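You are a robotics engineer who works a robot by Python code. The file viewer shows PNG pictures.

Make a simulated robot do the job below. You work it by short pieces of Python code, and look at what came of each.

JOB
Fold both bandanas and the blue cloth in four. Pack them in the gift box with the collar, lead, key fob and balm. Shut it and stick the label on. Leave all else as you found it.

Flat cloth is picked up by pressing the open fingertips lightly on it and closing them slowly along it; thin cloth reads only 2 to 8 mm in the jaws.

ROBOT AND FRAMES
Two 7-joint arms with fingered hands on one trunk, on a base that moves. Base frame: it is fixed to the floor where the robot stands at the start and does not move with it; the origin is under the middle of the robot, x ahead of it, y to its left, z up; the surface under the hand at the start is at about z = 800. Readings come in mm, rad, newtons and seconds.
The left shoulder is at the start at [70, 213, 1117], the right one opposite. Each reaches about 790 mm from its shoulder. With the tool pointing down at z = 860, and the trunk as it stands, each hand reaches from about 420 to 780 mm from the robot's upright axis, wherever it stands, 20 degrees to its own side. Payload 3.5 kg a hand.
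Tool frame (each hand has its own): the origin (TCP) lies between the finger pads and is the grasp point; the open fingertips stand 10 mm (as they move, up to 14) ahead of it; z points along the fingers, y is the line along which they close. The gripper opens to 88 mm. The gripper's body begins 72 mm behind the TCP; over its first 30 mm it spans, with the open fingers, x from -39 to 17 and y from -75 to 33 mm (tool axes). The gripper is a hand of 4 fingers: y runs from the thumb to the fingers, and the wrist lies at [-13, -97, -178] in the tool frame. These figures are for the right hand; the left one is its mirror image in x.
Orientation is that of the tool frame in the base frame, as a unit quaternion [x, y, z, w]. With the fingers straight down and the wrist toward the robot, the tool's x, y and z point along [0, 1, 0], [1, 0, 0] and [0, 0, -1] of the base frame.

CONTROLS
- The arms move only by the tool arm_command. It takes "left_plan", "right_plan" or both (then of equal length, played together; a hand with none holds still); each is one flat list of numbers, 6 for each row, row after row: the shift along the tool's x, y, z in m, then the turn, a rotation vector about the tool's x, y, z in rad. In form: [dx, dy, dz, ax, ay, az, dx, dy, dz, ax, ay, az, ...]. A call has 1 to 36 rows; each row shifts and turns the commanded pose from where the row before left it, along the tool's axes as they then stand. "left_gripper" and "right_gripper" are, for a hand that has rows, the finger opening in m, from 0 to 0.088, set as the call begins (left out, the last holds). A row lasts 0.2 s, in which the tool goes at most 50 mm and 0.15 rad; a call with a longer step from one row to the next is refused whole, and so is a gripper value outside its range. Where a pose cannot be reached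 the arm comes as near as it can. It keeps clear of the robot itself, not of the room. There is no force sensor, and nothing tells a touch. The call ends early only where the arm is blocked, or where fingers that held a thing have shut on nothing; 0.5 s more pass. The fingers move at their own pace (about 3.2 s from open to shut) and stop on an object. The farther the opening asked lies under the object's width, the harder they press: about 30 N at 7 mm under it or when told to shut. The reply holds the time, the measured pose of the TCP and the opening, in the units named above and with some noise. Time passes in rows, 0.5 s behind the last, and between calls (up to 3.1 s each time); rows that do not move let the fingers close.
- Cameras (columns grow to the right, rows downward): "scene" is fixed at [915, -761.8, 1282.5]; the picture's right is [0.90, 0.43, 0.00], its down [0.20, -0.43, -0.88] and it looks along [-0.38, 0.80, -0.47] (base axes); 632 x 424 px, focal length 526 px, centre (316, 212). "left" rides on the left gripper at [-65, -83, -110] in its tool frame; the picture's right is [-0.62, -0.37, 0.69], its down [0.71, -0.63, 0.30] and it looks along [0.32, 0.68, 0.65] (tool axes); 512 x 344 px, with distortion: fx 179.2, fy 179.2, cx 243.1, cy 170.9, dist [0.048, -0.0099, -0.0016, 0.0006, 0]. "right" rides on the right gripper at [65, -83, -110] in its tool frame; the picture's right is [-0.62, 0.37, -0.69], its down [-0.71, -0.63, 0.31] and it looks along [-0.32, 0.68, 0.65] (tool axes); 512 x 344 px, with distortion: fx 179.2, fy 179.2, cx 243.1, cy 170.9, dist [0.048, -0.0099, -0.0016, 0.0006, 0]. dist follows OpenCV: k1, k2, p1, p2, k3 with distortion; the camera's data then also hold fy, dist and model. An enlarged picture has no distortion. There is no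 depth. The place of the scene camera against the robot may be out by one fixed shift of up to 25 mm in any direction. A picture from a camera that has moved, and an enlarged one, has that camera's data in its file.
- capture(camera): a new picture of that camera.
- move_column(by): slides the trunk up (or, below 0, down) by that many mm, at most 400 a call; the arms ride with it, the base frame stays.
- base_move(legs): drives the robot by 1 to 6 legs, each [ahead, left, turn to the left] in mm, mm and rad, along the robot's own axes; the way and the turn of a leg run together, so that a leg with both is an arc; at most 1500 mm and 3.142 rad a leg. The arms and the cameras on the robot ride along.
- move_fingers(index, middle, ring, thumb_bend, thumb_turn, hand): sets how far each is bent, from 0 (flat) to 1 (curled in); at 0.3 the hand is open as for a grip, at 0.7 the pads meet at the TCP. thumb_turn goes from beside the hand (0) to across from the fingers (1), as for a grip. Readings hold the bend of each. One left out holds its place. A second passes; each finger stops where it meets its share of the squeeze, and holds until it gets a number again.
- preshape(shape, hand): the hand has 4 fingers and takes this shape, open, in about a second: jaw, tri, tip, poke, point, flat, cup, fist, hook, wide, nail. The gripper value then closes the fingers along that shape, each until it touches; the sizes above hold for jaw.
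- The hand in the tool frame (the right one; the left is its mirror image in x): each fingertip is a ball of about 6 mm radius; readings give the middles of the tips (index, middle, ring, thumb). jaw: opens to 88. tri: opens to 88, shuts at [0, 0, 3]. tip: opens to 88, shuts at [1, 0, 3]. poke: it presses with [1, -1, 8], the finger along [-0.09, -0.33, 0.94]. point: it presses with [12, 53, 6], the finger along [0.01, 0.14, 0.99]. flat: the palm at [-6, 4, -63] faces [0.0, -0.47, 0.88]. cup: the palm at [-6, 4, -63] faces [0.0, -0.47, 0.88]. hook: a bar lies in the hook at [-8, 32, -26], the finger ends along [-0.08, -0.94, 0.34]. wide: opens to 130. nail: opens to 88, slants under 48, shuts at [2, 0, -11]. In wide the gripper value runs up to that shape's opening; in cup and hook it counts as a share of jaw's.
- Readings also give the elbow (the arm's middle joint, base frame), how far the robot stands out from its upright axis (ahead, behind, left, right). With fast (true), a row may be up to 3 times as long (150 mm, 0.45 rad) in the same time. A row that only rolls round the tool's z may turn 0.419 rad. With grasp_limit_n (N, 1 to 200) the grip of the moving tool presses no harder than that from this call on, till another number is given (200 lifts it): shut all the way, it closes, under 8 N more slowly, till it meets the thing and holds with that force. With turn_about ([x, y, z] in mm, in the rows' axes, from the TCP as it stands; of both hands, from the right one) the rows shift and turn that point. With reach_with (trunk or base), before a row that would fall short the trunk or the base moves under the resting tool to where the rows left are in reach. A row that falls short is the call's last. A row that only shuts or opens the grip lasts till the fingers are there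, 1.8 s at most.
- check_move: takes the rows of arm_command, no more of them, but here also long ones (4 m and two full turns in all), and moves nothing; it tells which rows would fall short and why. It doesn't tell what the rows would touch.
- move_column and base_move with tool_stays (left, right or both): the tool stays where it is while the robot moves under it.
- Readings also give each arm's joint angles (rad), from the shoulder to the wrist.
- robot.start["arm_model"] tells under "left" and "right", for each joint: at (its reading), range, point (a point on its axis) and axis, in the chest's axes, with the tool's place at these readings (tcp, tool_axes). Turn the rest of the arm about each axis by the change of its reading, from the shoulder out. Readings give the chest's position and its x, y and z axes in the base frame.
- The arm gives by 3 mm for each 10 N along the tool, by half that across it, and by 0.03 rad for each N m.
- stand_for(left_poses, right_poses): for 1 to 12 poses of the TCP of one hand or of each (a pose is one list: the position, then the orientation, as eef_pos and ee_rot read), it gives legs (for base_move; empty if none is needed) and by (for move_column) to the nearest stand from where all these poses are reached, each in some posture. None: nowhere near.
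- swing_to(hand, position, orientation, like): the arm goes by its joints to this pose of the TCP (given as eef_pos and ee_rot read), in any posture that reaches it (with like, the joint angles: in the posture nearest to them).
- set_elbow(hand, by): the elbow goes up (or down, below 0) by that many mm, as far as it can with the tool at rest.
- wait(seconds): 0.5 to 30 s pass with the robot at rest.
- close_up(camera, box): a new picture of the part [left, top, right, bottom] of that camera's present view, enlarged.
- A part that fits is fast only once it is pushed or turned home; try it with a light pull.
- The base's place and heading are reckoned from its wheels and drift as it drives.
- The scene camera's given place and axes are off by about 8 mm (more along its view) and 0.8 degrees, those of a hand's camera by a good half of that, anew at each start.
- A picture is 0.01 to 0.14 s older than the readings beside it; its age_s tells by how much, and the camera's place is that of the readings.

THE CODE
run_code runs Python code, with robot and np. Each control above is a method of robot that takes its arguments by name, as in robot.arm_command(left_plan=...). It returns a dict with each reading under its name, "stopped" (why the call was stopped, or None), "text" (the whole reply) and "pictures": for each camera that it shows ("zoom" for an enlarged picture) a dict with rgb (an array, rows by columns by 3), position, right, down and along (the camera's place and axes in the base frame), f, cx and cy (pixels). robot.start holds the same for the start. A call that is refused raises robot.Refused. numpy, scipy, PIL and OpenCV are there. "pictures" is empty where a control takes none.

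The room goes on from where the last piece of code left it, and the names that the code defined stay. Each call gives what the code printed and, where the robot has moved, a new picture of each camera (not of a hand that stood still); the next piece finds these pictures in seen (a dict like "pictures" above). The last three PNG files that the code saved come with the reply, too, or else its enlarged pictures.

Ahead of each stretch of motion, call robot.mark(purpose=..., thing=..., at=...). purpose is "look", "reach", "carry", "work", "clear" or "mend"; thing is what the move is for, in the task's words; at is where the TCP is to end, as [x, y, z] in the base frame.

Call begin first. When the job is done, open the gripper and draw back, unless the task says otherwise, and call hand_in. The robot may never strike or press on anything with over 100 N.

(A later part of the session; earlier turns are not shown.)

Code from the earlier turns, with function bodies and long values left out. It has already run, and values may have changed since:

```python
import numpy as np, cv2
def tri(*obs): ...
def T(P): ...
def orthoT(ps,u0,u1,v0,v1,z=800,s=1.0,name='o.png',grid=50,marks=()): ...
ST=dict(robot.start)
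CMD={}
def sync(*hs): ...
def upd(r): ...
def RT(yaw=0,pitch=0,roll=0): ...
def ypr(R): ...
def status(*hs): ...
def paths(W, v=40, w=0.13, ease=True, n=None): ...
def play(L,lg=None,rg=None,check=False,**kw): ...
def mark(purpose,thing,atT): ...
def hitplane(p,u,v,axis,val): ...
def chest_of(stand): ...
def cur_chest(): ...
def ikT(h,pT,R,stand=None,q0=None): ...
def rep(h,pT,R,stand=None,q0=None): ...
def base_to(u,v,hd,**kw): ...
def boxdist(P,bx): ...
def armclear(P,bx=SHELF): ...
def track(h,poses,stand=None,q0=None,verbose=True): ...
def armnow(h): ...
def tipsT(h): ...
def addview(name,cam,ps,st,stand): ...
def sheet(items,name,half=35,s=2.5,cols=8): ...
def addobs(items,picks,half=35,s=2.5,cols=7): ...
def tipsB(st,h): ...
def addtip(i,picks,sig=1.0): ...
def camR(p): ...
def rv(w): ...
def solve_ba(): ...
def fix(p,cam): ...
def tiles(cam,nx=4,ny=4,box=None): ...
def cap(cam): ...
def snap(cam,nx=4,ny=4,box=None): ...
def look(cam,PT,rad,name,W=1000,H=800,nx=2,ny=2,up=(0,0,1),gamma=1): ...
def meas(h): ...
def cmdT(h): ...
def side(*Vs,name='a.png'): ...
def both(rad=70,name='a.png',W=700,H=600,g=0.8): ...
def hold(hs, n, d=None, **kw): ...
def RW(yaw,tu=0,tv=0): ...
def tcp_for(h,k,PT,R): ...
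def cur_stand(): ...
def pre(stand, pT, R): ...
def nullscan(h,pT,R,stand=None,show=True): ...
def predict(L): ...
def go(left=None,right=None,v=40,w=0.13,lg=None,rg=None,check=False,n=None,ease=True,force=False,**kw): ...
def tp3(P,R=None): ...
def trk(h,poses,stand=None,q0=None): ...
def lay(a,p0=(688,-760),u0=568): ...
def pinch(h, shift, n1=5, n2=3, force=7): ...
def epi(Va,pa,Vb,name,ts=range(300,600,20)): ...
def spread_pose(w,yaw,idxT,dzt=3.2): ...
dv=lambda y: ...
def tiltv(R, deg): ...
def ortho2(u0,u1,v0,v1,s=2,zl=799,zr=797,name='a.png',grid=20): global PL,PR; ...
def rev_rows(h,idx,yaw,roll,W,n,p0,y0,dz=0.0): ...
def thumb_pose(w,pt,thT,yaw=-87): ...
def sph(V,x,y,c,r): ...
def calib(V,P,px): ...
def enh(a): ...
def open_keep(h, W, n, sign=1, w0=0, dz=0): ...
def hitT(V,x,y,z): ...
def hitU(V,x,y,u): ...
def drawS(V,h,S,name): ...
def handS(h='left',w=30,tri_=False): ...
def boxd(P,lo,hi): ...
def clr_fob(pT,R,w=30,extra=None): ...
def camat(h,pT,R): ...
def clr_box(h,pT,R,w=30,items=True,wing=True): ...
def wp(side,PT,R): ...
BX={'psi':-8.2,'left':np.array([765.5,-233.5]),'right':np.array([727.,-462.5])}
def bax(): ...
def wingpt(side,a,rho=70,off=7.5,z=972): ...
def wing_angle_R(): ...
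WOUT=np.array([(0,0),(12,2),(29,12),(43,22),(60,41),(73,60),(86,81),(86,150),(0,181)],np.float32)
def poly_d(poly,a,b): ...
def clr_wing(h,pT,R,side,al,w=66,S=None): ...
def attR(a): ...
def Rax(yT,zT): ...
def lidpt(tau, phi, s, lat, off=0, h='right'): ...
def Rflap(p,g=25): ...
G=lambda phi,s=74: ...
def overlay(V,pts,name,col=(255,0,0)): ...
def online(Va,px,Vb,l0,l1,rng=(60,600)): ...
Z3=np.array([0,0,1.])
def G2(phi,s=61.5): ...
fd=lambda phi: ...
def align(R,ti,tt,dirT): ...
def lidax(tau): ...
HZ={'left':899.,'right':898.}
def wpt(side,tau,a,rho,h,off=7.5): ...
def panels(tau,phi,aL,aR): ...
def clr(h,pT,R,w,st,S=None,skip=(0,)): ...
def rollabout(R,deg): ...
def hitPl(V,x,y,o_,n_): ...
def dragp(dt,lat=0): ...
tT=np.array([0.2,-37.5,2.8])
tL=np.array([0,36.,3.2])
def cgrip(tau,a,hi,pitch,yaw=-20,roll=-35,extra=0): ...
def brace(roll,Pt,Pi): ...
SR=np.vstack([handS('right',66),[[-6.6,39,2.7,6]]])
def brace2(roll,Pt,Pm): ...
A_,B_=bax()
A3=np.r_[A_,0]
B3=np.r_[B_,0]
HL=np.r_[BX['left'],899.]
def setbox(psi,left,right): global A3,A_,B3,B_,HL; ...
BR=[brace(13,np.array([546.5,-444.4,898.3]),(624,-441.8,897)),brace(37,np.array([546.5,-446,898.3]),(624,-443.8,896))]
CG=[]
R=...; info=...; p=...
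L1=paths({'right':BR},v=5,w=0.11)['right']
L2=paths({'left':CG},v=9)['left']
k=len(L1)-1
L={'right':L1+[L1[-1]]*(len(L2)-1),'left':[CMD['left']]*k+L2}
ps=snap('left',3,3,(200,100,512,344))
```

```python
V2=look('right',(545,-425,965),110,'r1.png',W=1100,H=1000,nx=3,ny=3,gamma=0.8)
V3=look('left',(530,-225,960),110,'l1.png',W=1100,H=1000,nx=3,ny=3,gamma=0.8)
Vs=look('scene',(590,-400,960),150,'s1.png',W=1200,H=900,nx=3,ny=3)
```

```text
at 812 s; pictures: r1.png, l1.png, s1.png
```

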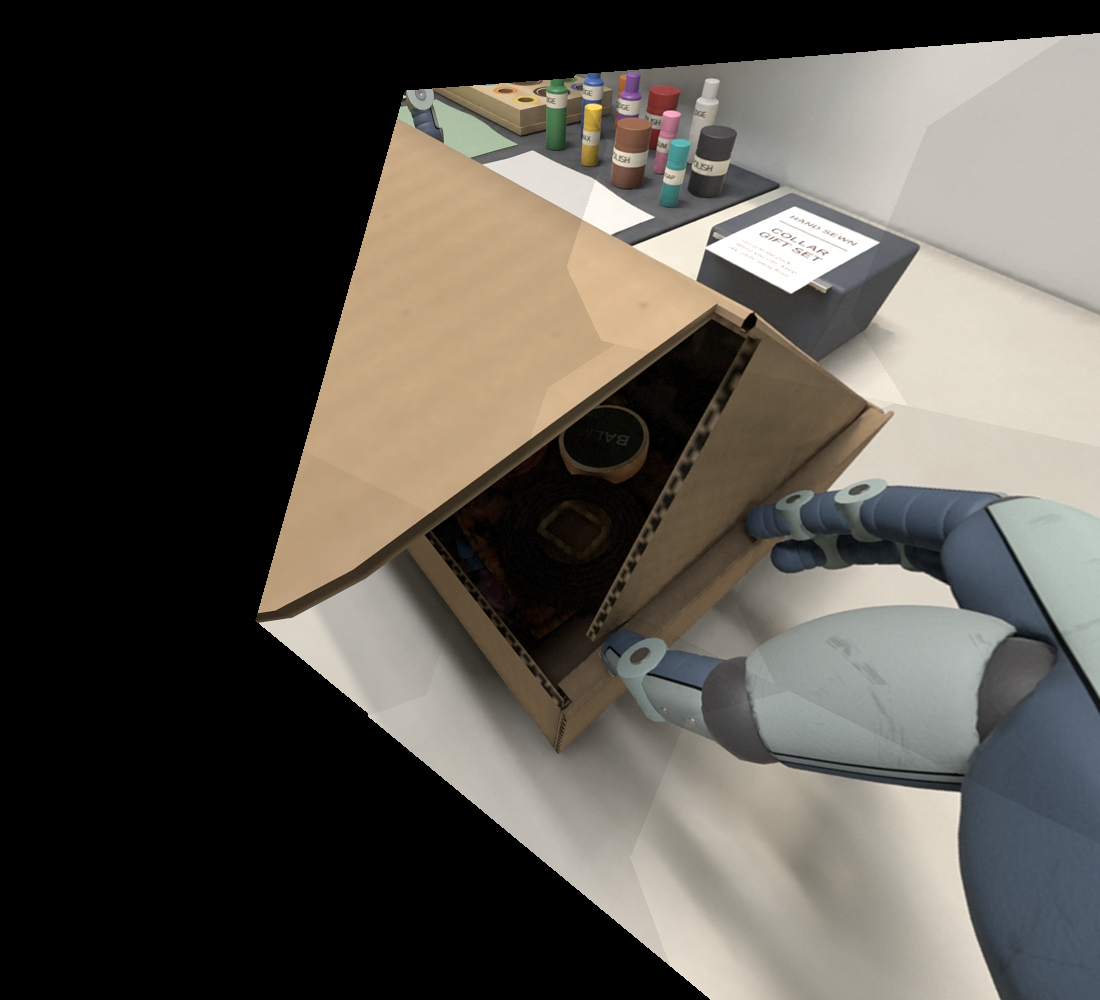

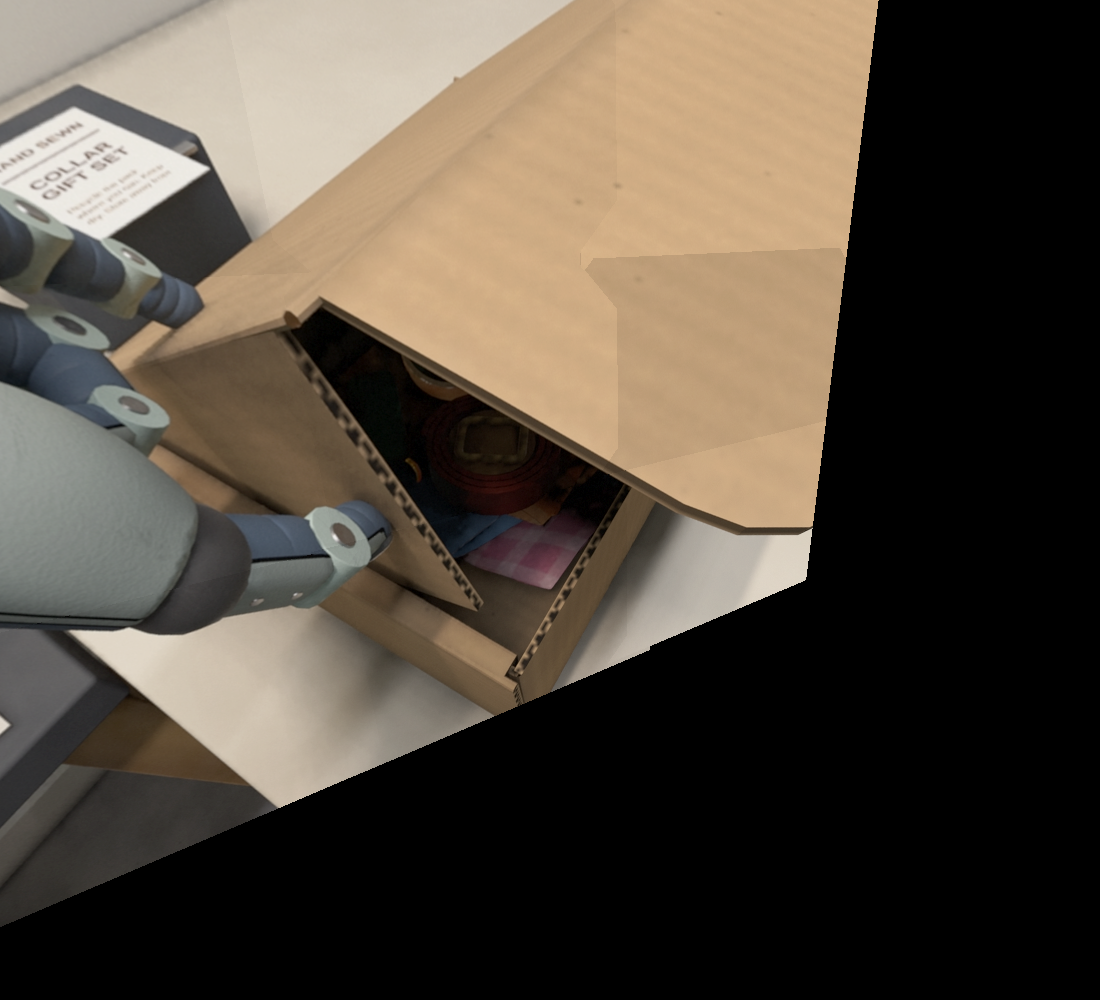

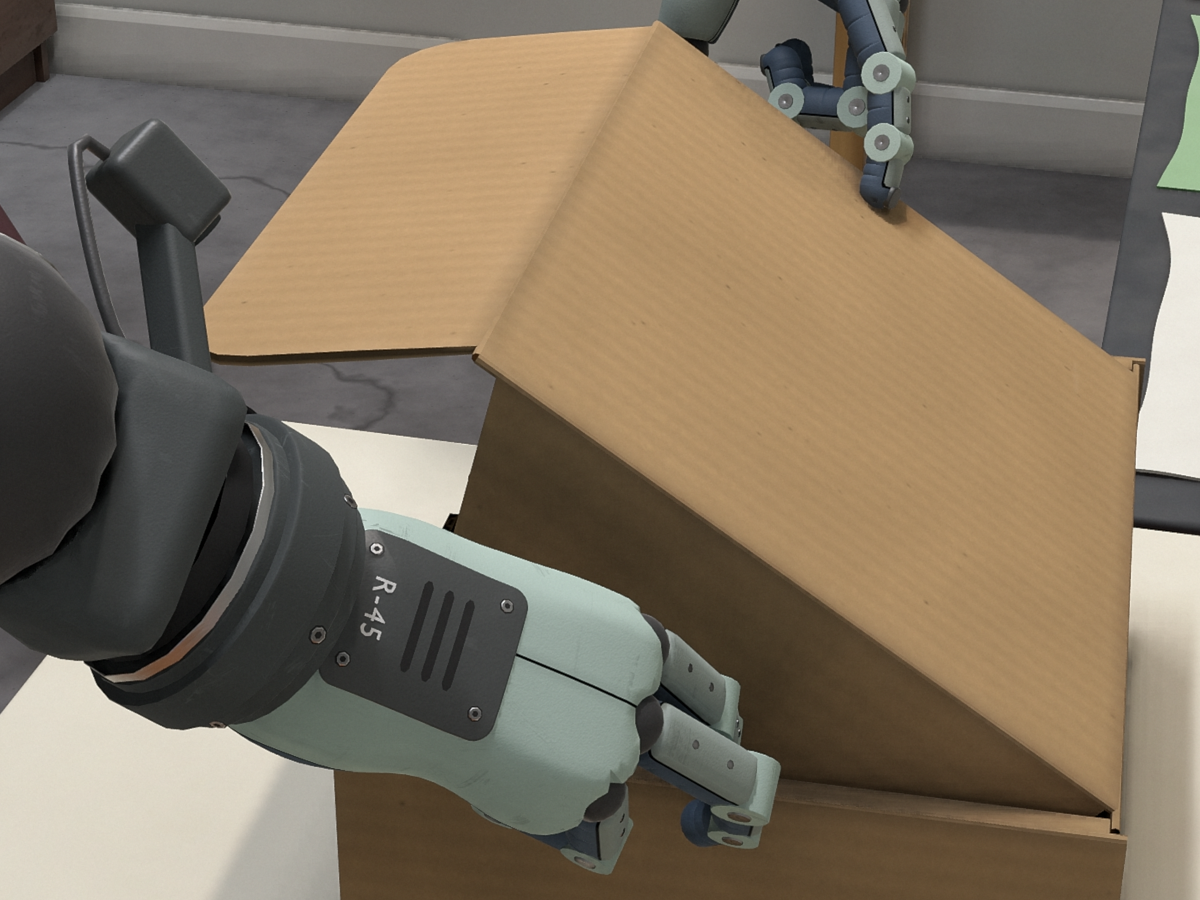

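```python
HR=np.r_[BX['right'],898.]
def rel(P): d=np.array(P)-HR;return np.array([d@A3,d@B3,d[2]]).round(1)
for nm,a,b in [('lid corner R',(V2,749,321),(Vs,476,356)),('hinge R',(V2,866,406),(Vs,1112,810)),('wall back R',(V2,890,413),(Vs,1124,836)),('lid corner L',(V3,291,319),(Vs,657,24))]:
    X,res=tri(a,b);print(nm,T(X).round(1),rel(T(X)),res)
for nm,px,lat in [('corner R',(476,356),-2),('hinge R',(1115,812),-2),('corner L',(657,24),231),('hinge L',(1134,366),231),('tip L',(402,60),205),('tip R',(204,308),24)]:
    P=hitPl(Vs,*px,HR+lat*B3,B3);print(nm,P.round(1),rel(P))
print('front wall R',rel(hitT(V2,563,703,898)),'L',rel(hitT(V3,518,673,900)))
```

```text
lid corner R [ 569.8 -437.9 1002. ] [-150.3   -0.4  104. ] [0.3, 0.3]
hinge R [ 724.3 -431.2  894.4] [ 4.3  1.2 -3.6] [1.2, 1.2]
wall back R [ 728.  -440.5  894.6] [ 7.7 -8.3 -3.4] [0.9, 0.9]
lid corner L [ 560.9 -209.6 1004.1] [-151.6  228.1  106.1] [0.8, 0.8]
corner R [ 570.4 -439.5 1003.2] [-149.7   -2.   105.2]
hinge R [ 725.6 -434.3  897.6] [ 5.5 -2.  -0.4]
corner L [ 559.7 -206.7 1002.6] [-152.7  231.   104.6]
hinge L [ 714.3 -201.6  900.9] [  2.  231.    2.9]
tip L [ 486.2 -235.1  994.5] [-227.2  205.    96.5]
tip R [ 493.6 -416.   995.5] [-225.8   24.    97.5]
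front wall R [-187.6   -8.6    0. ] L [-186.1  236.3    2. ]
at 812 s; pictures: none, as the robot has not moved
```

```python
LL,FL=186.,78.
JT=np.array([[5,49,2],[-9,50,3],[-23,50,0],[0,-50,1.]])
def cr(tau): t=np.radians(tau);return np.array([-LL*np.sin(t),LL*np.cos(t)])
def thumbpt(tau,phi,s,lat,off=8):
    th=np.radians(tau+phi);q=cr(tau)+s*np.array([-np.sin(th),np.cos(th)])+off*np.array([np.cos(th),np.sin(th)])
    return HR+q[0]*A3+lat*B3+q[1]*Z3
def tipof(tau,phi): th=np.radians(tau+phi);return (cr(tau)+FL*np.array([-np.sin(th),np.cos(th)])).round(1)
from scipy.optimize import brentq
def cgr(tau,phi,s,lat=115,roll=8,gap=0,tips=JT):
    Pt=thumbpt(tau,phi,s,lat);el,ni=lidax(tau)
    def f(p):
        R=RT(BX['psi'],p,roll);P=Pt+T((tips[:3]-tips[3])@R.T);return (-(P-HR)@ni).min()-7.5-gap
    p=brentq(f,-30,60);R=RT(BX['psi'],p,roll)
    return tcp_for('right',tips[3],Pt,R),R,dict(pitch=round(p,1),h=round(float((Pt+T(R@(tips[1]-tips[3]))-HR)@el)),tip=tipof(tau,phi),thumb=rel(Pt))
SJ=[(5,49,2,6),(-9,50,3,6),(-23,50,0,6),(0,-50,1,6.5)]+[(x,y,z,r) for x in (5,-9,-23) for y,z,r in [(53,-12,7.5),(48,-36,8),(36,-53,8),(24,-70,10)]]
SJ=np.vstack([SJ,handS('right',88)[10:16],handS('right',88)[17:]])
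def panels(tau,phi,aL,aR):
    el,ni=lidax(tau);Wd=float((BX['left']-BX['right'])@B_)
    rect=lambda a,b,c,d:np.array([(a,c),(b,c),(b,d),(a,d)],np.float32)
    P={'lid':(HR,B3,el,rect(-2,Wd+2,0,LL))}
    f=np.radians(phi);P['flap']=(HR+LL*el,B3,el*np.cos(f)+ni*np.sin(f),np.array([(5,0),(Wd-5,0),(Wd-10,65),(Wd-22,FL),(22,FL),(10,65)],np.float32))
    for side,a,s in (('left',aL,1),('right',aR,-1)):
        a=np.radians(a);P['w'+side[0]]=(np.r_[BX[side],HZ[side]],np.sin(a)*ni+s*np.cos(a)*B3,el,WOUT.astype(np.float32))
    P['front']=(HR-187.6*A3,B3,Z3,rect(-9,Wd+9,-100,0))
    P['Lwall']=(HR+(Wd+7.5)*B3,-A3,Z3,rect(0,190,-100,-3));P['Rwall']=(HR-7.5*B3,-A3,Z3,rect(0,190,-100,-3))
    return P
TK=[(57.5,42,62),(58,60,62),(58.5,80,60),(59,95,56),(60,107,52),(66,107,50),(72,104,46)]
GR=[]
for tau,phi,s in TK:
    p,R,info=cgr(tau,phi,s);GR.append((p,R));print(tau,phi,p,info,clr('right',p,R,88,(tau,phi,90,90),S=SJ,skip=(0,1,2,3)))
Wr=[((588,-468,945),RT(-2,-3,37)),((572,-462,1022),RT(0,-3,30)),((556,-400,1040),RT(2,-5,17)),(GR[0][0]+[0,0,24],GR[0][1])]
L=paths({'right':Wr},v=[30,42,42,36])
print([min([v[0] for v in clr('right',T(p),R,88,(56,40,90,90),S=SR+np.where(np.abs(SR[:,1:2])>36,np.sign(SR[:,1:2])*11,0)*[0,1,0,0],skip=(27,)).values()]+[99]) for p,R in L['right']])
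trk('right',Wr+GR)
```

```text
57.5 42 [ 546.8 -323.3  992.1] {'pitch': -5.2, 'h': 147, 'tip': array([-233.8,   87.1]), 'thumb': array([-219.3,  115. ,   97.6])} {'lid': (11, 12, 2), 'flap': (10, 22, 30)}
58 60 [ 549.8 -323.2  979.6] {'pitch': 4.7, 'h': 142, 'tip': array([-226.6,   61.9]), 'thumb': array([-216.2,  115. ,   76.5])} {'lid': (11, 12, 2), 'flap': (10, 22, 35)}
58.5 80 [ 560.8 -322.9  966.1] {'pitch': 11.0, 'h': 128, 'tip': array([-210.3,   38.8]), 'thumb': array([-204.3,  115. ,   57.5])} {'lid': (10, 12, 1), 'flap': (9, 22, 48)}
59 95 [ 574.1 -322.4  957.1] {'pitch': 10.6, 'h': 112, 'tip': array([-193.6,   25.7]), 'thumb': array([-191.2,  115. ,   49. ])} {'lid': (10, 12, 2), 'flap': (8, 22, 64)}
60 107 [ 585.  -322.1  950.4] {'pitch': 8.4, 'h': 98, 'tip': array([-178.6,   17. ]), 'thumb': array([-180.6,  115. ,   44.1])} {'lid': (7, 24, 2), 'flap': (5, 22, 77)}
66 107 [ 580.8 -322.2  937.2] {'pitch': 13.0, 'h': 97, 'tip': array([-179.4,   -1.8]), 'thumb': array([-184.,  115.,   27.])} {'lid': (7, 24, 2), 'flap': (5, 22, 78)}
72 104 [ 575.8 -322.4  925.4] {'pitch': 16.6, 'h': 98, 'tip': array([-182.3,  -20.3]), 'thumb': array([-188.1,  115. ,   12.1])} {'lid': (11, 24, 2), 'flap': (5, 22, 77), 'front': (13, 22, 95)}
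[5, 19, 20, 99, 99, 99, 99, 24, 16]
   r [ 588 -468  945] [-2. -3. 37.] OK q 2.25 0.56 0.81 2.17 0.29 0.22 -0.01 elb [ 350. -776. 1250.] j5 [ 466. -621. 1138.] {'shelf': 130} cam [ 511. -480. 1076.]
   r [ 572 -462 1022] [ 0. -3. 30.] OK q 2.51 0.52 0.90 2.17 0.47 -0.02 0.13 elb [ 311. -753. 1308.] j5 [ 441. -590. 1226.] {'shelf': 142} cam [ 496. -461. 1154.]
   r [ 556 -400 1040] [ 2. -5. 17.] OK q 2.63 0.20 1.04 2.05 0.61 -0.19 0.28 elb [ 316. -660. 1351.] j5 [ 427. -486. 1264.] {'shelf': 185} cam [ 483. -373. 1171.]
   r [ 547. -323. 1016.] [ 2. -5.  8.] OK q 2.65 -0.15 1.14 1.87 0.70 -0.27 0.40 elb [ 327. -556. 1349.] j5 [ 416. -379. 1247.] {'shelf': 230} cam [ 473. -277. 1141.]
   r [ 547. -323.  992.] [ 2. -5.  8.] OK q 2.61 -0.18 1.12 1.90 0.69 -0.20 0.42 elb [ 338. -551. 1341.] j5 [ 419. -377. 1226.] {'shelf': 239} cam [ 473. -277. 1117.]
   r [ 550. -323.  980.] [2. 5. 8.] OK q 2.64 -0.23 1.12 2.01 0.72 0.04 0.53 elb [ 332. -534. 1342.] j5 [ 394. -372. 1201.] {'shelf': 239} cam [ 456. -277. 1090.]
   r [ 561. -323.  966.] [ 2. 11.  8.] OK q 2.63 -0.30 1.09 2.04 0.75 0.21 0.60 elb [ 335. -514. 1334.] j5 [ 389. -366. 1176.] {'shelf': 239} cam [ 455. -277. 1066.]
   r [ 574. -322.  957.] [ 2. 11.  8.] OK q 2.59 -0.32 1.05 2.00 0.72 0.21 0.56 elb [ 345. -513. 1326.] j5 [ 405. -366. 1169.] {'shelf': 239} cam [ 469. -277. 1058.]
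   r [ 585. -322.  950.] [2. 8. 8.] OK q 2.55 -0.31 1.02 1.94 0.69 0.18 0.50 elb [ 355. -517. 1319.] j5 [ 422. -368. 1167.] {'shelf': 239} cam [ 484. -276. 1055.]
   r [ 581. -322.  937.] [ 2. 13.  8.] OK q 2.52 -0.36 1.03 1.99 0.76 0.32 0.58 elb [ 359. -504. 1311.] j5 [ 408. -362. 1145.] {'shelf': 239} cam [ 472. -277. 1033.]
   r [ 576. -322.  925.] [ 2. 17.  8.] OK q 2.40 -0.36 1.09 2.02 0.94 0.46 0.62 elb [ 381. -508. 1290.] j5 [ 397. -356. 1126.] {'shelf': 239} cam [ 461. -277. 1015.]
at 812 s; pictures: none, as the robot has not moved
```

```python
mark('reach','gift box lid and front flap',GR[0][0])
r=go(right=Wr,v=[30,42,42,36],rg=88)
r=upd(robot.preshape(shape='jaw',hand='right'));sync('right')
status();print(ST['right_fingertips']);print(tipsT('right'))
ps=snap('left',3,3,(200,100,512,344))
orthoT(ps,500,760,-300,-160,900,3,'l2.png',20)
Vs=look('scene',(590,-380,960),170,'s1.png',W=1200,H=900,nx=3,ny=3)
for nm,px,lat in []: pass
print(overlay(Vs,[HR+5.0*A3+cr(56)[0]*A3+cr(56)[1]*Z3-2*B3,HR+5*A3-2*B3],'s1.png'))
```

```text
left T [ 598.7 -209.9  955.4] ypr [-13.2  11.  -35.2] w 57.6 err [1.4 0.7 0.2] elb [ 298.3  109.9 1045.1] q [2.46, 1.84, 0.93, 2.4, 0.86, 0.02, -0.81]
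right T [ 548.2 -323.3 1016.1] ypr [ 2.  -5.2  8. ] w 82.0 err [0. 0. 0.] elb [ 327.8 -557.9 1349.2] q [2.66, -0.15, 1.14, 1.87, 0.7, -0.28, 0.4]
t 814.8 stopped None base T [ 149.2 -376.3] -11.7 chest z 1099.4
[[4.2, 50.2, 2.5], [-8.2, 50.4, 3.4], [-22.8, 41.9, 1.8], [-0.2, -49.9, 0.1]]
[[ 597.8 -317.  1009.7]
 [ 598.2 -329.1 1007.1]
 [ 590.3 -344.1 1007.4]
 [ 498.5 -325.2 1020.5]]
[[ 472.5  402.8]
 [1049.1  807.9]]
at 817 s; pictures: scene, right, l2.png, s1.png
```

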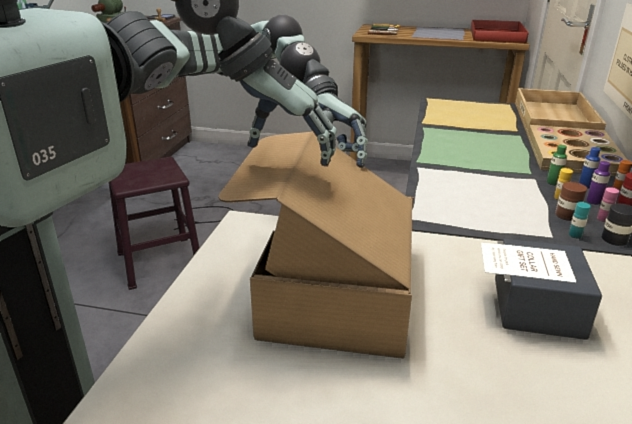

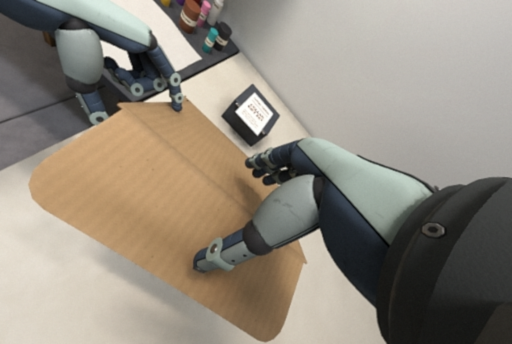

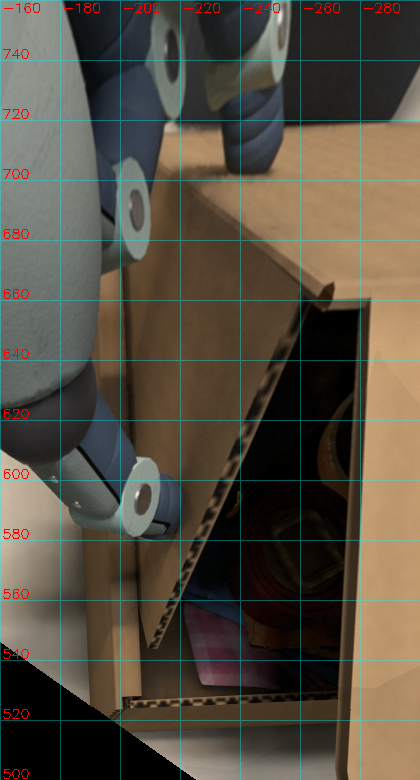

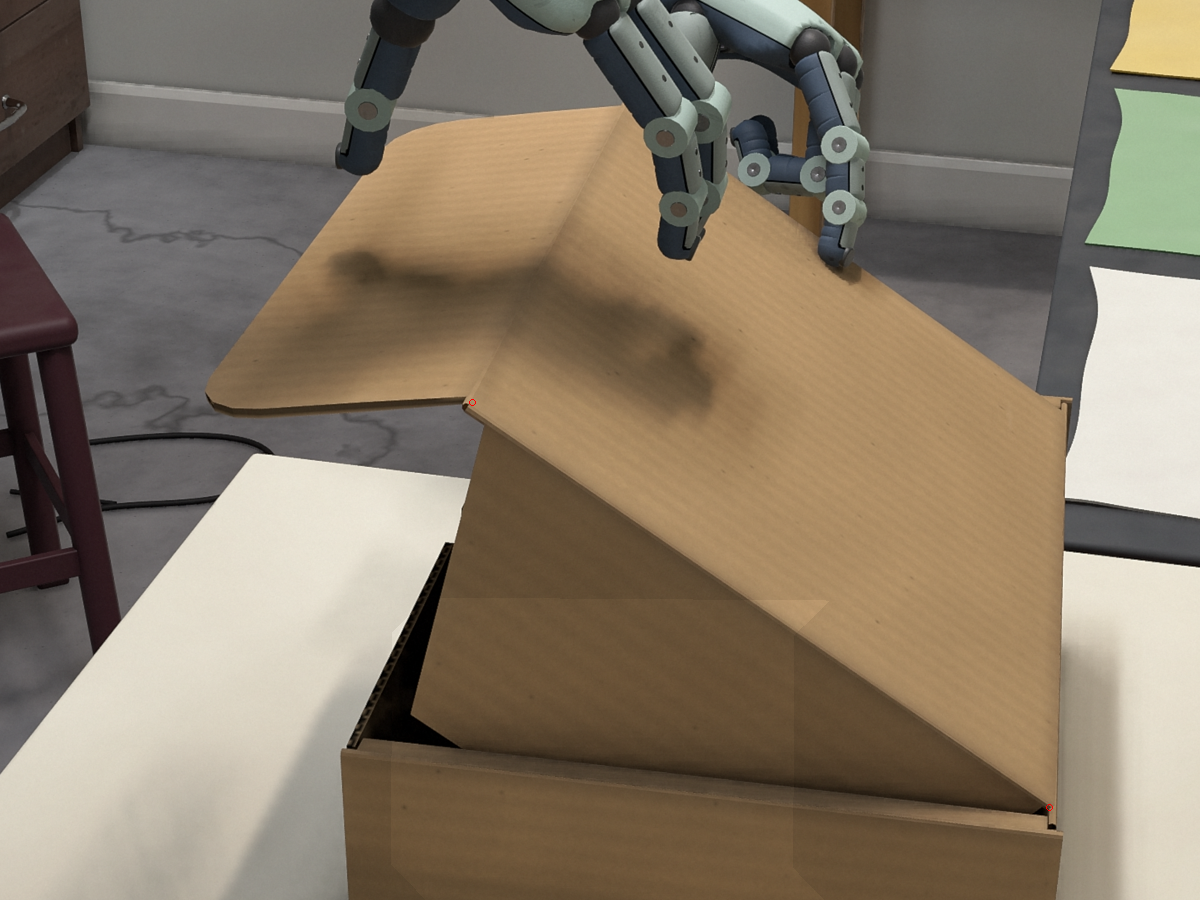

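```python
def braceL(roll,Pt,Pi):
    R=align(RT(2,0,roll),tL,tT,np.array(Pi,float)-Pt);return tcp_for('left',tT,Pt,R),R
pb,Rb_=braceL(-33,np.array([551,-202.6,900.2]),(624.5,-200,899))
print(pb,ypr(Rb_))
Wl=[(np.array([594,-186,957.]),RT(-4,8,-34)),(pb+[0,3,22],Rb_),(pb,Rb_)]
for p,R in Wl: print(clr('left',p,R,60,(59,60,90,90),skip=(0,16)))
trk('left',Wl)
G0=cgr(58.5,44,62);G1=cgr(59,62,62)
Lr=paths({'right':[G0[:2]]},v=11)['right'];Ll=paths({'left':Wl},v=[16,18,12])['left']
print(len(Lr),len(Ll))
mark('work','gift box front flap',G1[0])
keep=CMD['right'];CMD['right']=Lr[-1];Lr2=paths({'right':[G1[:2]]},n=len(Ll))['right'];CMD['right']=keep
r=play({'right':Lr+Lr2,'left':[CMD['left']]*len(Lr)+Ll})
status();print(ST['right_fingertips']);print(tipsT('right'));print(tipsT('left'))
V3=look('left',(580,-205,910),80,'l1.png',W=1000,H=800,nx=2,ny=2,gamma=0.8)
Vs=look('scene',(590,-380,960),170,'s1.png',W=1200,H=900,nx=3,ny=3)
```

```text
[ 588.4 -199.7  902.2] [  2.3  -0.8 -33. ]
{'lid': (22, 1, 11), 'wl': (21, 1, 11)}
{'lid': (8, 1, 19), 'wl': (6, 1, 3), 'Lwall': (27, 17, 16)}
{'lid': (14, 2, 37), 'wl': (3, 1, 0), 'front': (17, 17, 93), 'Lwall': (5, 17, -6)}
   l [ 594. -186.  957.] [ -4.   8. -34.] OK q 2.46 1.87 1.02 2.45 1.01 0.11 -0.64 elb [ 293.  113. 1040.] j5 [ 445.  -27. 1125.] {'shelf': 658} cam [ 495. -171. 1072.]
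   l [ 588. -197.  924.] [  2.  -1. -33.] OK q 2.49 1.74 0.87 2.47 1.04 0.23 -0.40 elb [ 320.  113. 1065.] j5 [ 459.  -53. 1119.] {'shelf': 658} cam [ 507. -195. 1053.]
   l [ 588. -200.  902.] [  2.  -1. -33.] OK q 2.52 1.76 0.74 2.47 0.97 0.30 -0.47 elb [ 317.  112. 1056.] j5 [ 462.  -53. 1097.] {'shelf': 658} cam [ 507. -198. 1031.]
4 7
left T [ 591.  -196.4  908.9] ypr [  2.3  -0.6 -33.2] w 59.2 err [2.6 3.3 6.8] elb [ 311.9  110.6 1065.1] q [2.37, 1.76, 0.89, 2.47, 0.95, 0.27, -0.48]
right T [ 547.9 -322.8  975.8] ypr [1.6 6.4 7.9] w 79.2 err [-1.2  0.5  0.3] elb [ 343.7 -538.1 1334.9] q [2.59, -0.22, 1.17, 2.03, 0.81, 0.1, 0.55]
t 819.3 stopped None base T [ 149.1 -376.3] -11.7 chest z 1100.6
[[4.2, 50.2, 2.5], [-8.2, 50.4, 3.4], [-22.8, 49.3, 0.0], [-0.2, -48.7, 0.9]]
[[ 597.9 -316.8  979.5]
 [ 598.7 -329.   977. ]
 [ 597.9 -343.9  978.2]
 [ 499.6 -324.2  969.4]]
[[ 626.2 -196.7  906.1]
 [ 586.9 -168.7  938.7]
 [ 584.3 -153.6  936.8]
 [ 554.5 -201.   907.7]]
at 822 s; pictures: scene, right, left, l1.png, s1.png
```

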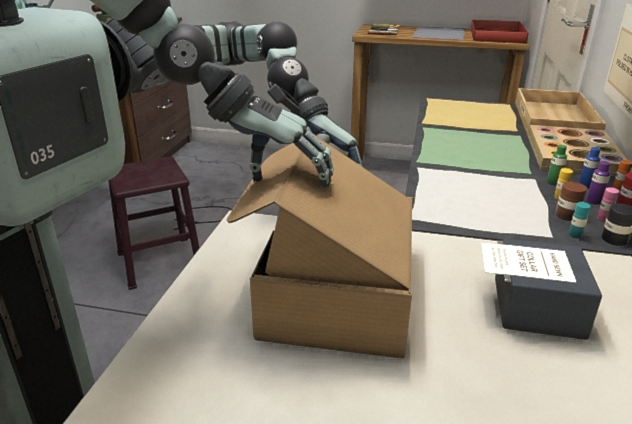

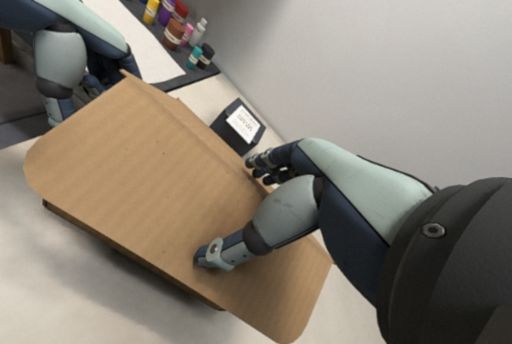

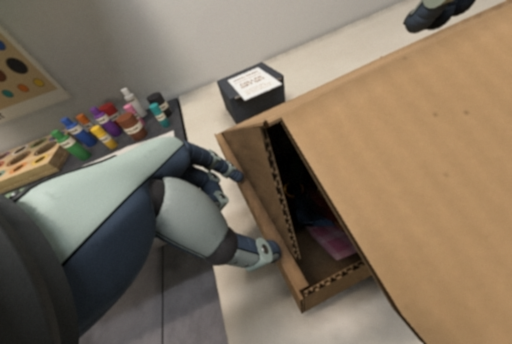

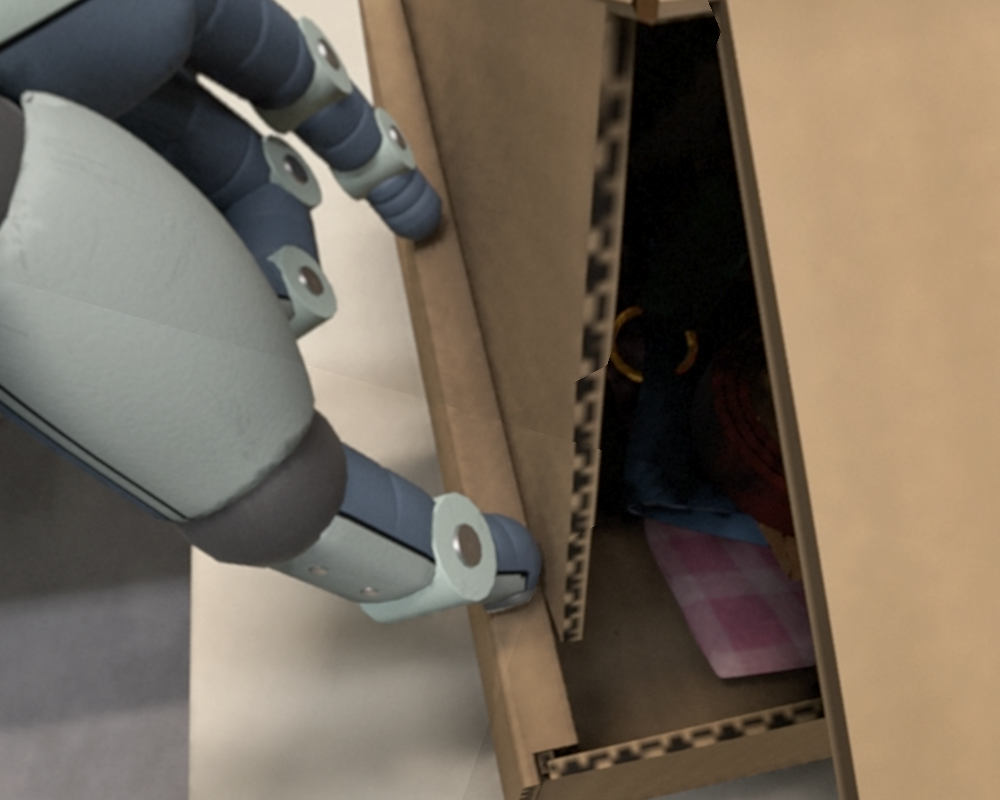

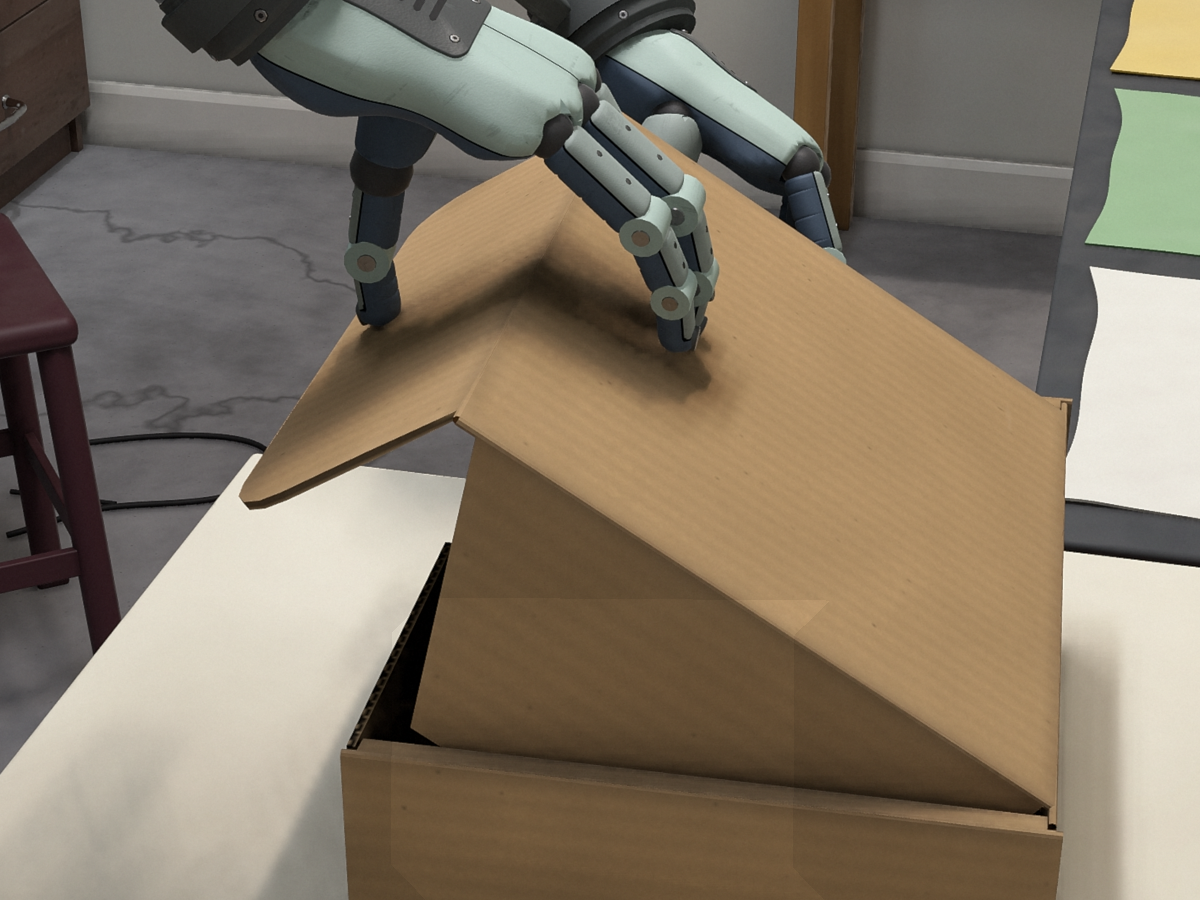

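```python
def JTw(w): y=6+w/2;return np.array([[4.5,y,2.7],[-8.5,y,3.3],[-23,y-0.5,0.3],[0,-y,1.]])
G2a=cgr(59,82,60,tips=JTw(88))
r=go(right=[cgr(59,72,61,tips=JTw(88))[:2],G2a[:2]],v=8)
status()
G3=[cgr(59.5,95,56,tips=JTw(79)),cgr(60.5,107,52,tips=JTw(70))]
for g in G3:print(g[0],g[2])
Vs=look('scene',(590,-380,960),170,'s0.png',W=1200,H=900,nx=3,ny=3)
print(tipsT('right'))
```

```text
left T [ 590.4 -196.8  908.4] ypr [  2.4  -0.1 -33.1] w 59.2 err [2.  2.9 6.3] elb [ 310.9  111.  1063.1] q [2.37, 1.76, 0.89, 2.47, 0.94, 0.28, -0.48]
right T [ 559.8 -323.1  965. ] ypr [ 1.9 12.   8. ] w 79.6 err [-1.7 -0.2  1.3] elb [ 358.8 -531.3 1322.1] q [2.53, -0.26, 1.17, 2.04, 0.89, 0.26, 0.57]
t 824.8 stopped None base T [ 149.2 -376.3] -11.7 chest z 1100.7
[ 568.1 -322.6  959. ] {'pitch': 16.3, 'h': 124, 'tip': array([-193.8,   24. ]), 'thumb': array([-191.6,  115. ,   47.3])}
[ 573.6 -322.4  955.1] {'pitch': 19.5, 'h': 122, 'tip': array([-178.8,   15.4]), 'thumb': array([-181. ,  115. ,   42.6])}
[[ 609.2 -316.9  973.6]
 [ 610.3 -329.1  971.1]
 [ 609.4 -344.   972.2]
 [ 512.  -324.3  954.2]]
at 825 s; pictures: scene, right, left, s0.png
```

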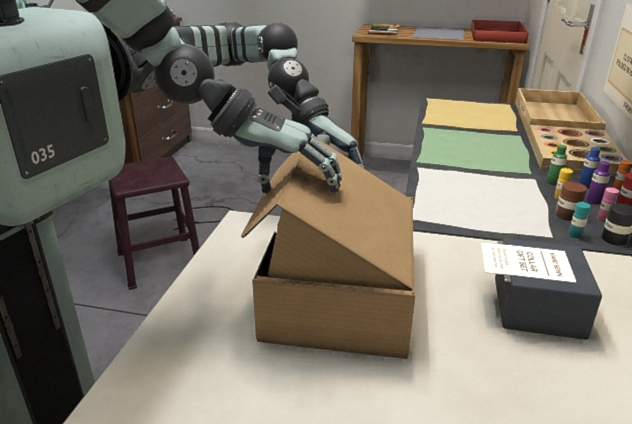

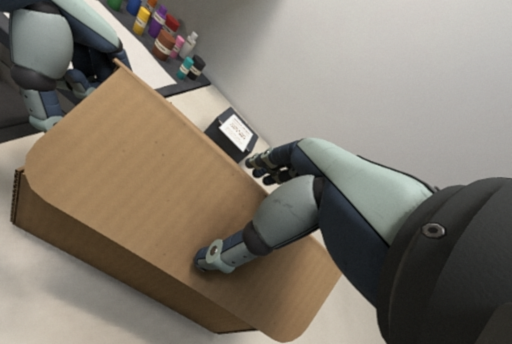

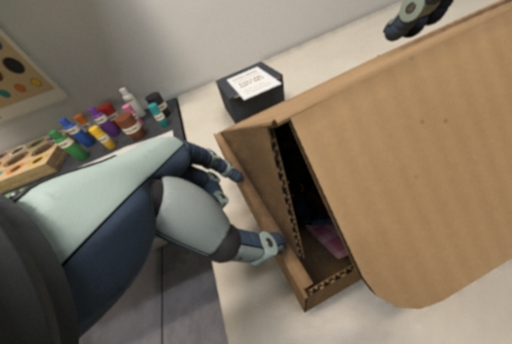

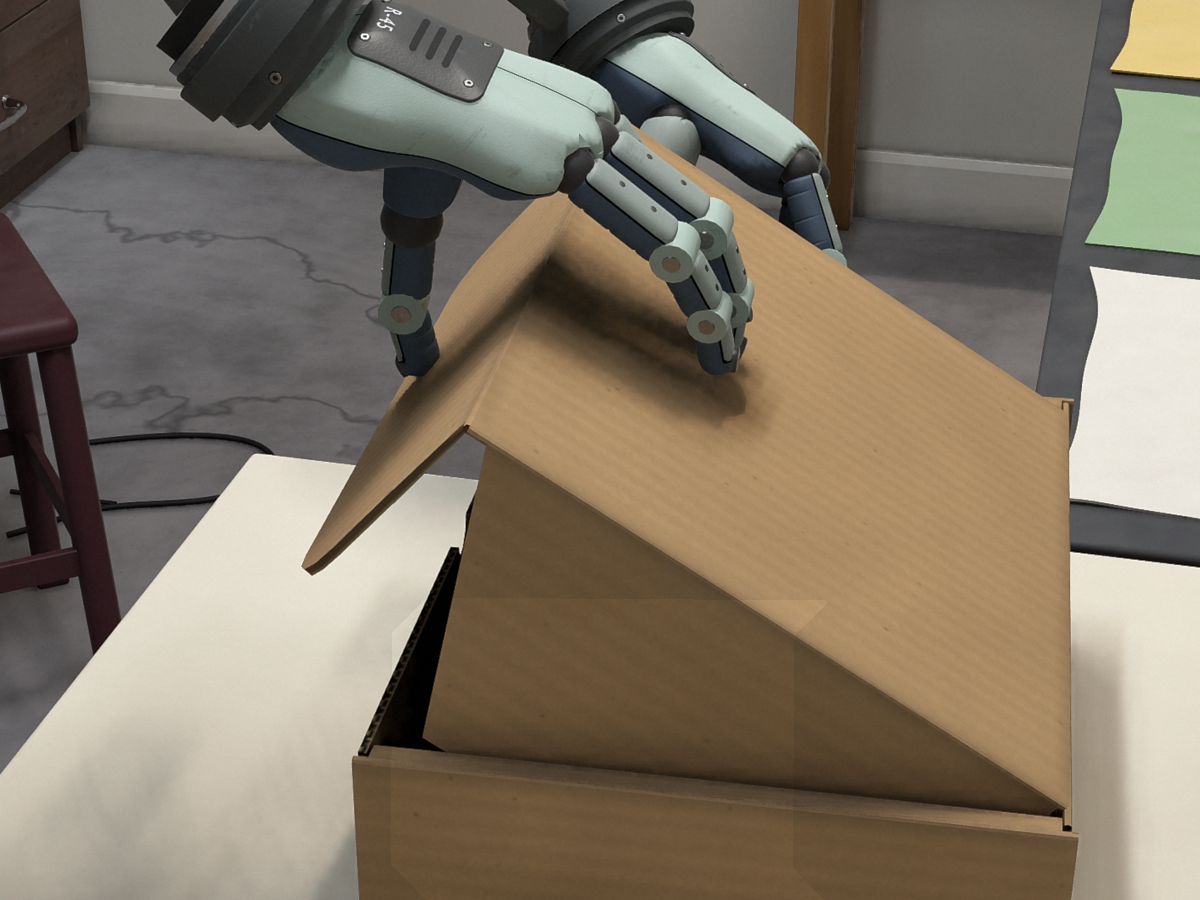

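```python
tp=tipsT('right')
print(overlay(Vs,list(tp),'s0.png').round())
def sc(px,v): return hitPl(Vs,*px,np.array([0,v,0.]),np.array([0,1.,0])).round(1)
print('thumb',sc((417,356),tp[3][1]),tp[3],'ring',sc((717,354),tp[2][1]),tp[2])
print('corner R',sc((467,428),-440.5),'hinge R',sc((1066,811),-435),'tip R',sc((308,570),-422),'front wall R',sc((364,753),-448),'front wall L',sc((455,548),-204))
V2=look('right',(530,-325,925),140,'r1.png',W=1200,H=900,nx=3,ny=3,gamma=0.9)
ps=snap('left',3,3,(200,100,512,344))
orthoT(ps,500,760,-300,-160,900,3,'l2.png',20)
```

```text
[[711. 322.]
 [706. 347.]
 [694. 364.]
 [399. 357.]]
thumb [ 518.  -324.3  955.3] [ 512.  -324.3  954.2] ring [ 616.3 -344.   976.3] [ 609.4 -344.   972.2]
corner R [ 569.6 -440.5  995.1] hinge R [ 729.5 -435.   898.3] tip R [ 516.2 -422.   934.5] front wall R [ 539.4 -448.   894.1] front wall L [ 489.9 -204.   813.5]
at 830 s; pictures: s0.png, r1.png, l2.png
```

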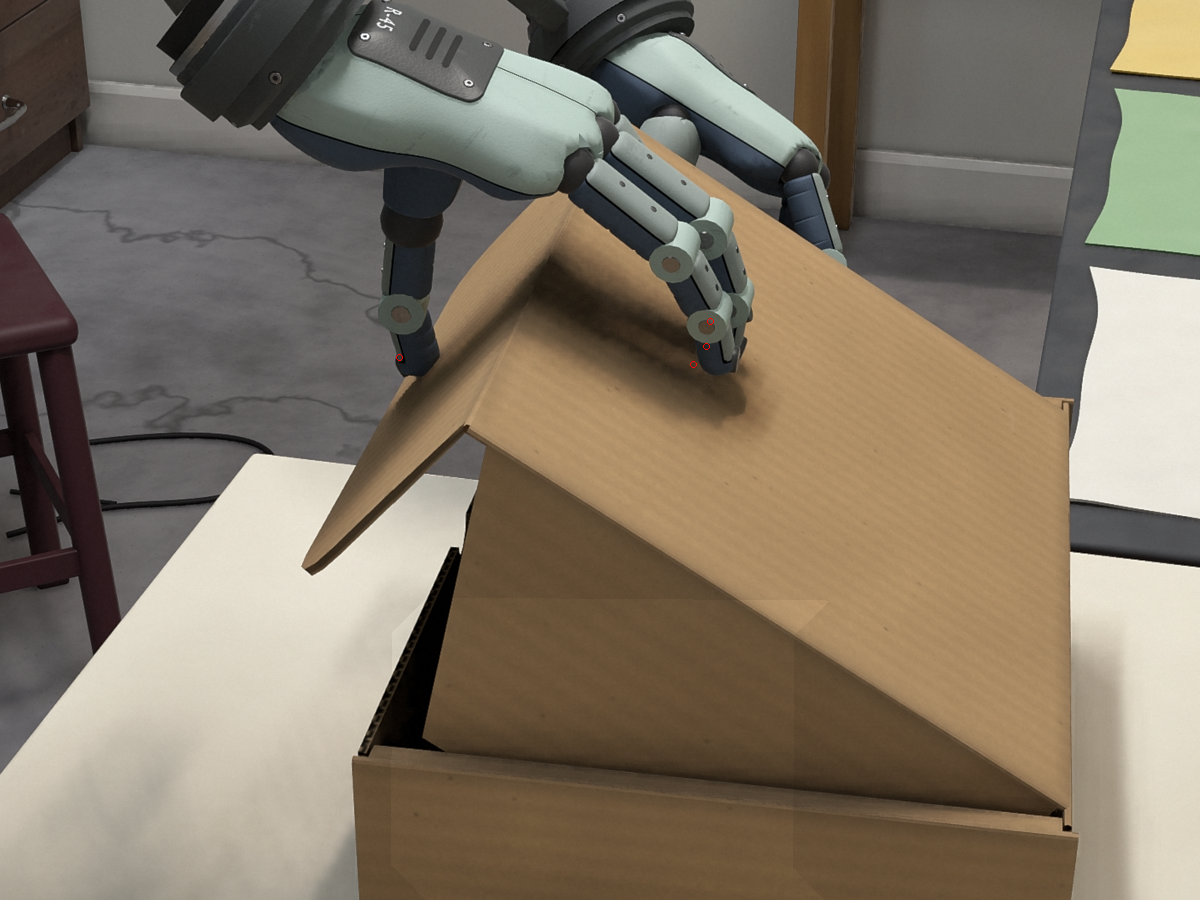

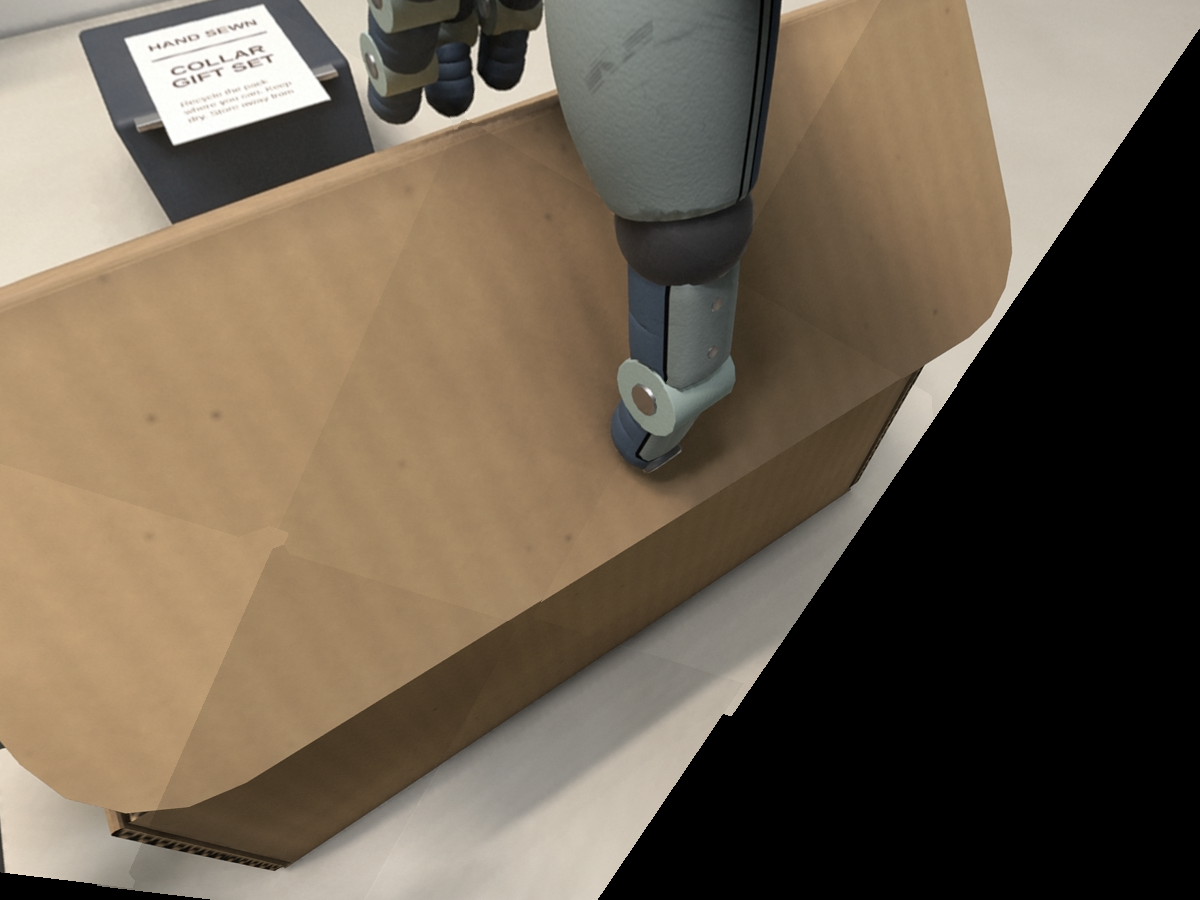

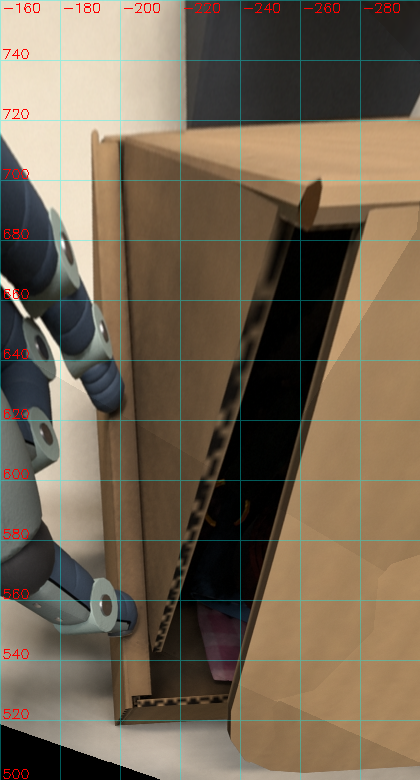

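```python
setbox(3.0,(712.5,-203.5),(723.5,-432.3));HR=np.r_[BX['right'],898.]
G3=[cgr(59.5,95,57,lat=109,tips=JTw(79)),cgr(60.5,107,53,lat=109,tips=JTw(70))]
for g in G3:print(g[0],g[2])
r=go(right=[(g[0]+[1,0,0],g[1]) for g in G3],n=4,rg=70)
status();print(ST['right_fingertips']);tp=tipsT('right');print(tp)
Vs=look('scene',(590,-380,960),170,'s0.png',W=1200,H=900,nx=2,ny=2)
V2=look('right',(535,-325,910),140,'r1.png',W=1200,H=900,nx=2,ny=2,gamma=0.9)
V3=look('left',(540,-235,915),70,'l1.png',W=1000,H=800,nx=2,ny=2,gamma=0.8)
```

```text
[ 569.2 -331.4  958.8] {'pitch': 17.2, 'h': 125, 'tip': array([-193.8,   24. ]), 'thumb': array([-192. ,  109. ,   46.4])}
[ 574.9 -331.1  954.8] {'pitch': 20.4, 'h': 123, 'tip': array([-178.8,   15.4]), 'thumb': array([-181.2,  109. ,   41.6])}
left T [ 590.1 -198.   906.7] ypr [  2.6   0.2 -33.1] w 61.6 err [1.6 1.7 4.6] elb [ 310.   111.3 1062.1] q [2.37, 1.77, 0.88, 2.48, 0.94, 0.3, -0.49]
right T [ 574.3 -331.2  956.8] ypr [ 2.9 20.4  7.9] w 70.0 err [-1.6 -0.1  2. ] elb [ 397.7 -544.3 1285. ] q [2.33, -0.24, 1.23, 2.07, 1.15, 0.53, 0.58]
t 834.0 stopped None base T [ 149.2 -376.4] -11.8 chest z 1100.2
[[5.5, 39.7, 4.2], [-9.1, 41.5, 3.1], [-23.1, 40.9, -0.5], [1.0, -40.8, 3.5]]
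[[ 612.3 -323.3  967.4]
 [ 615.1 -337.8  967.2]
 [ 614.7 -352.2  968.5]
 [ 537.2 -331.6  939.5]]
at 834 s; pictures: scene, right, left, s0.png, r1.png, l1.png
```

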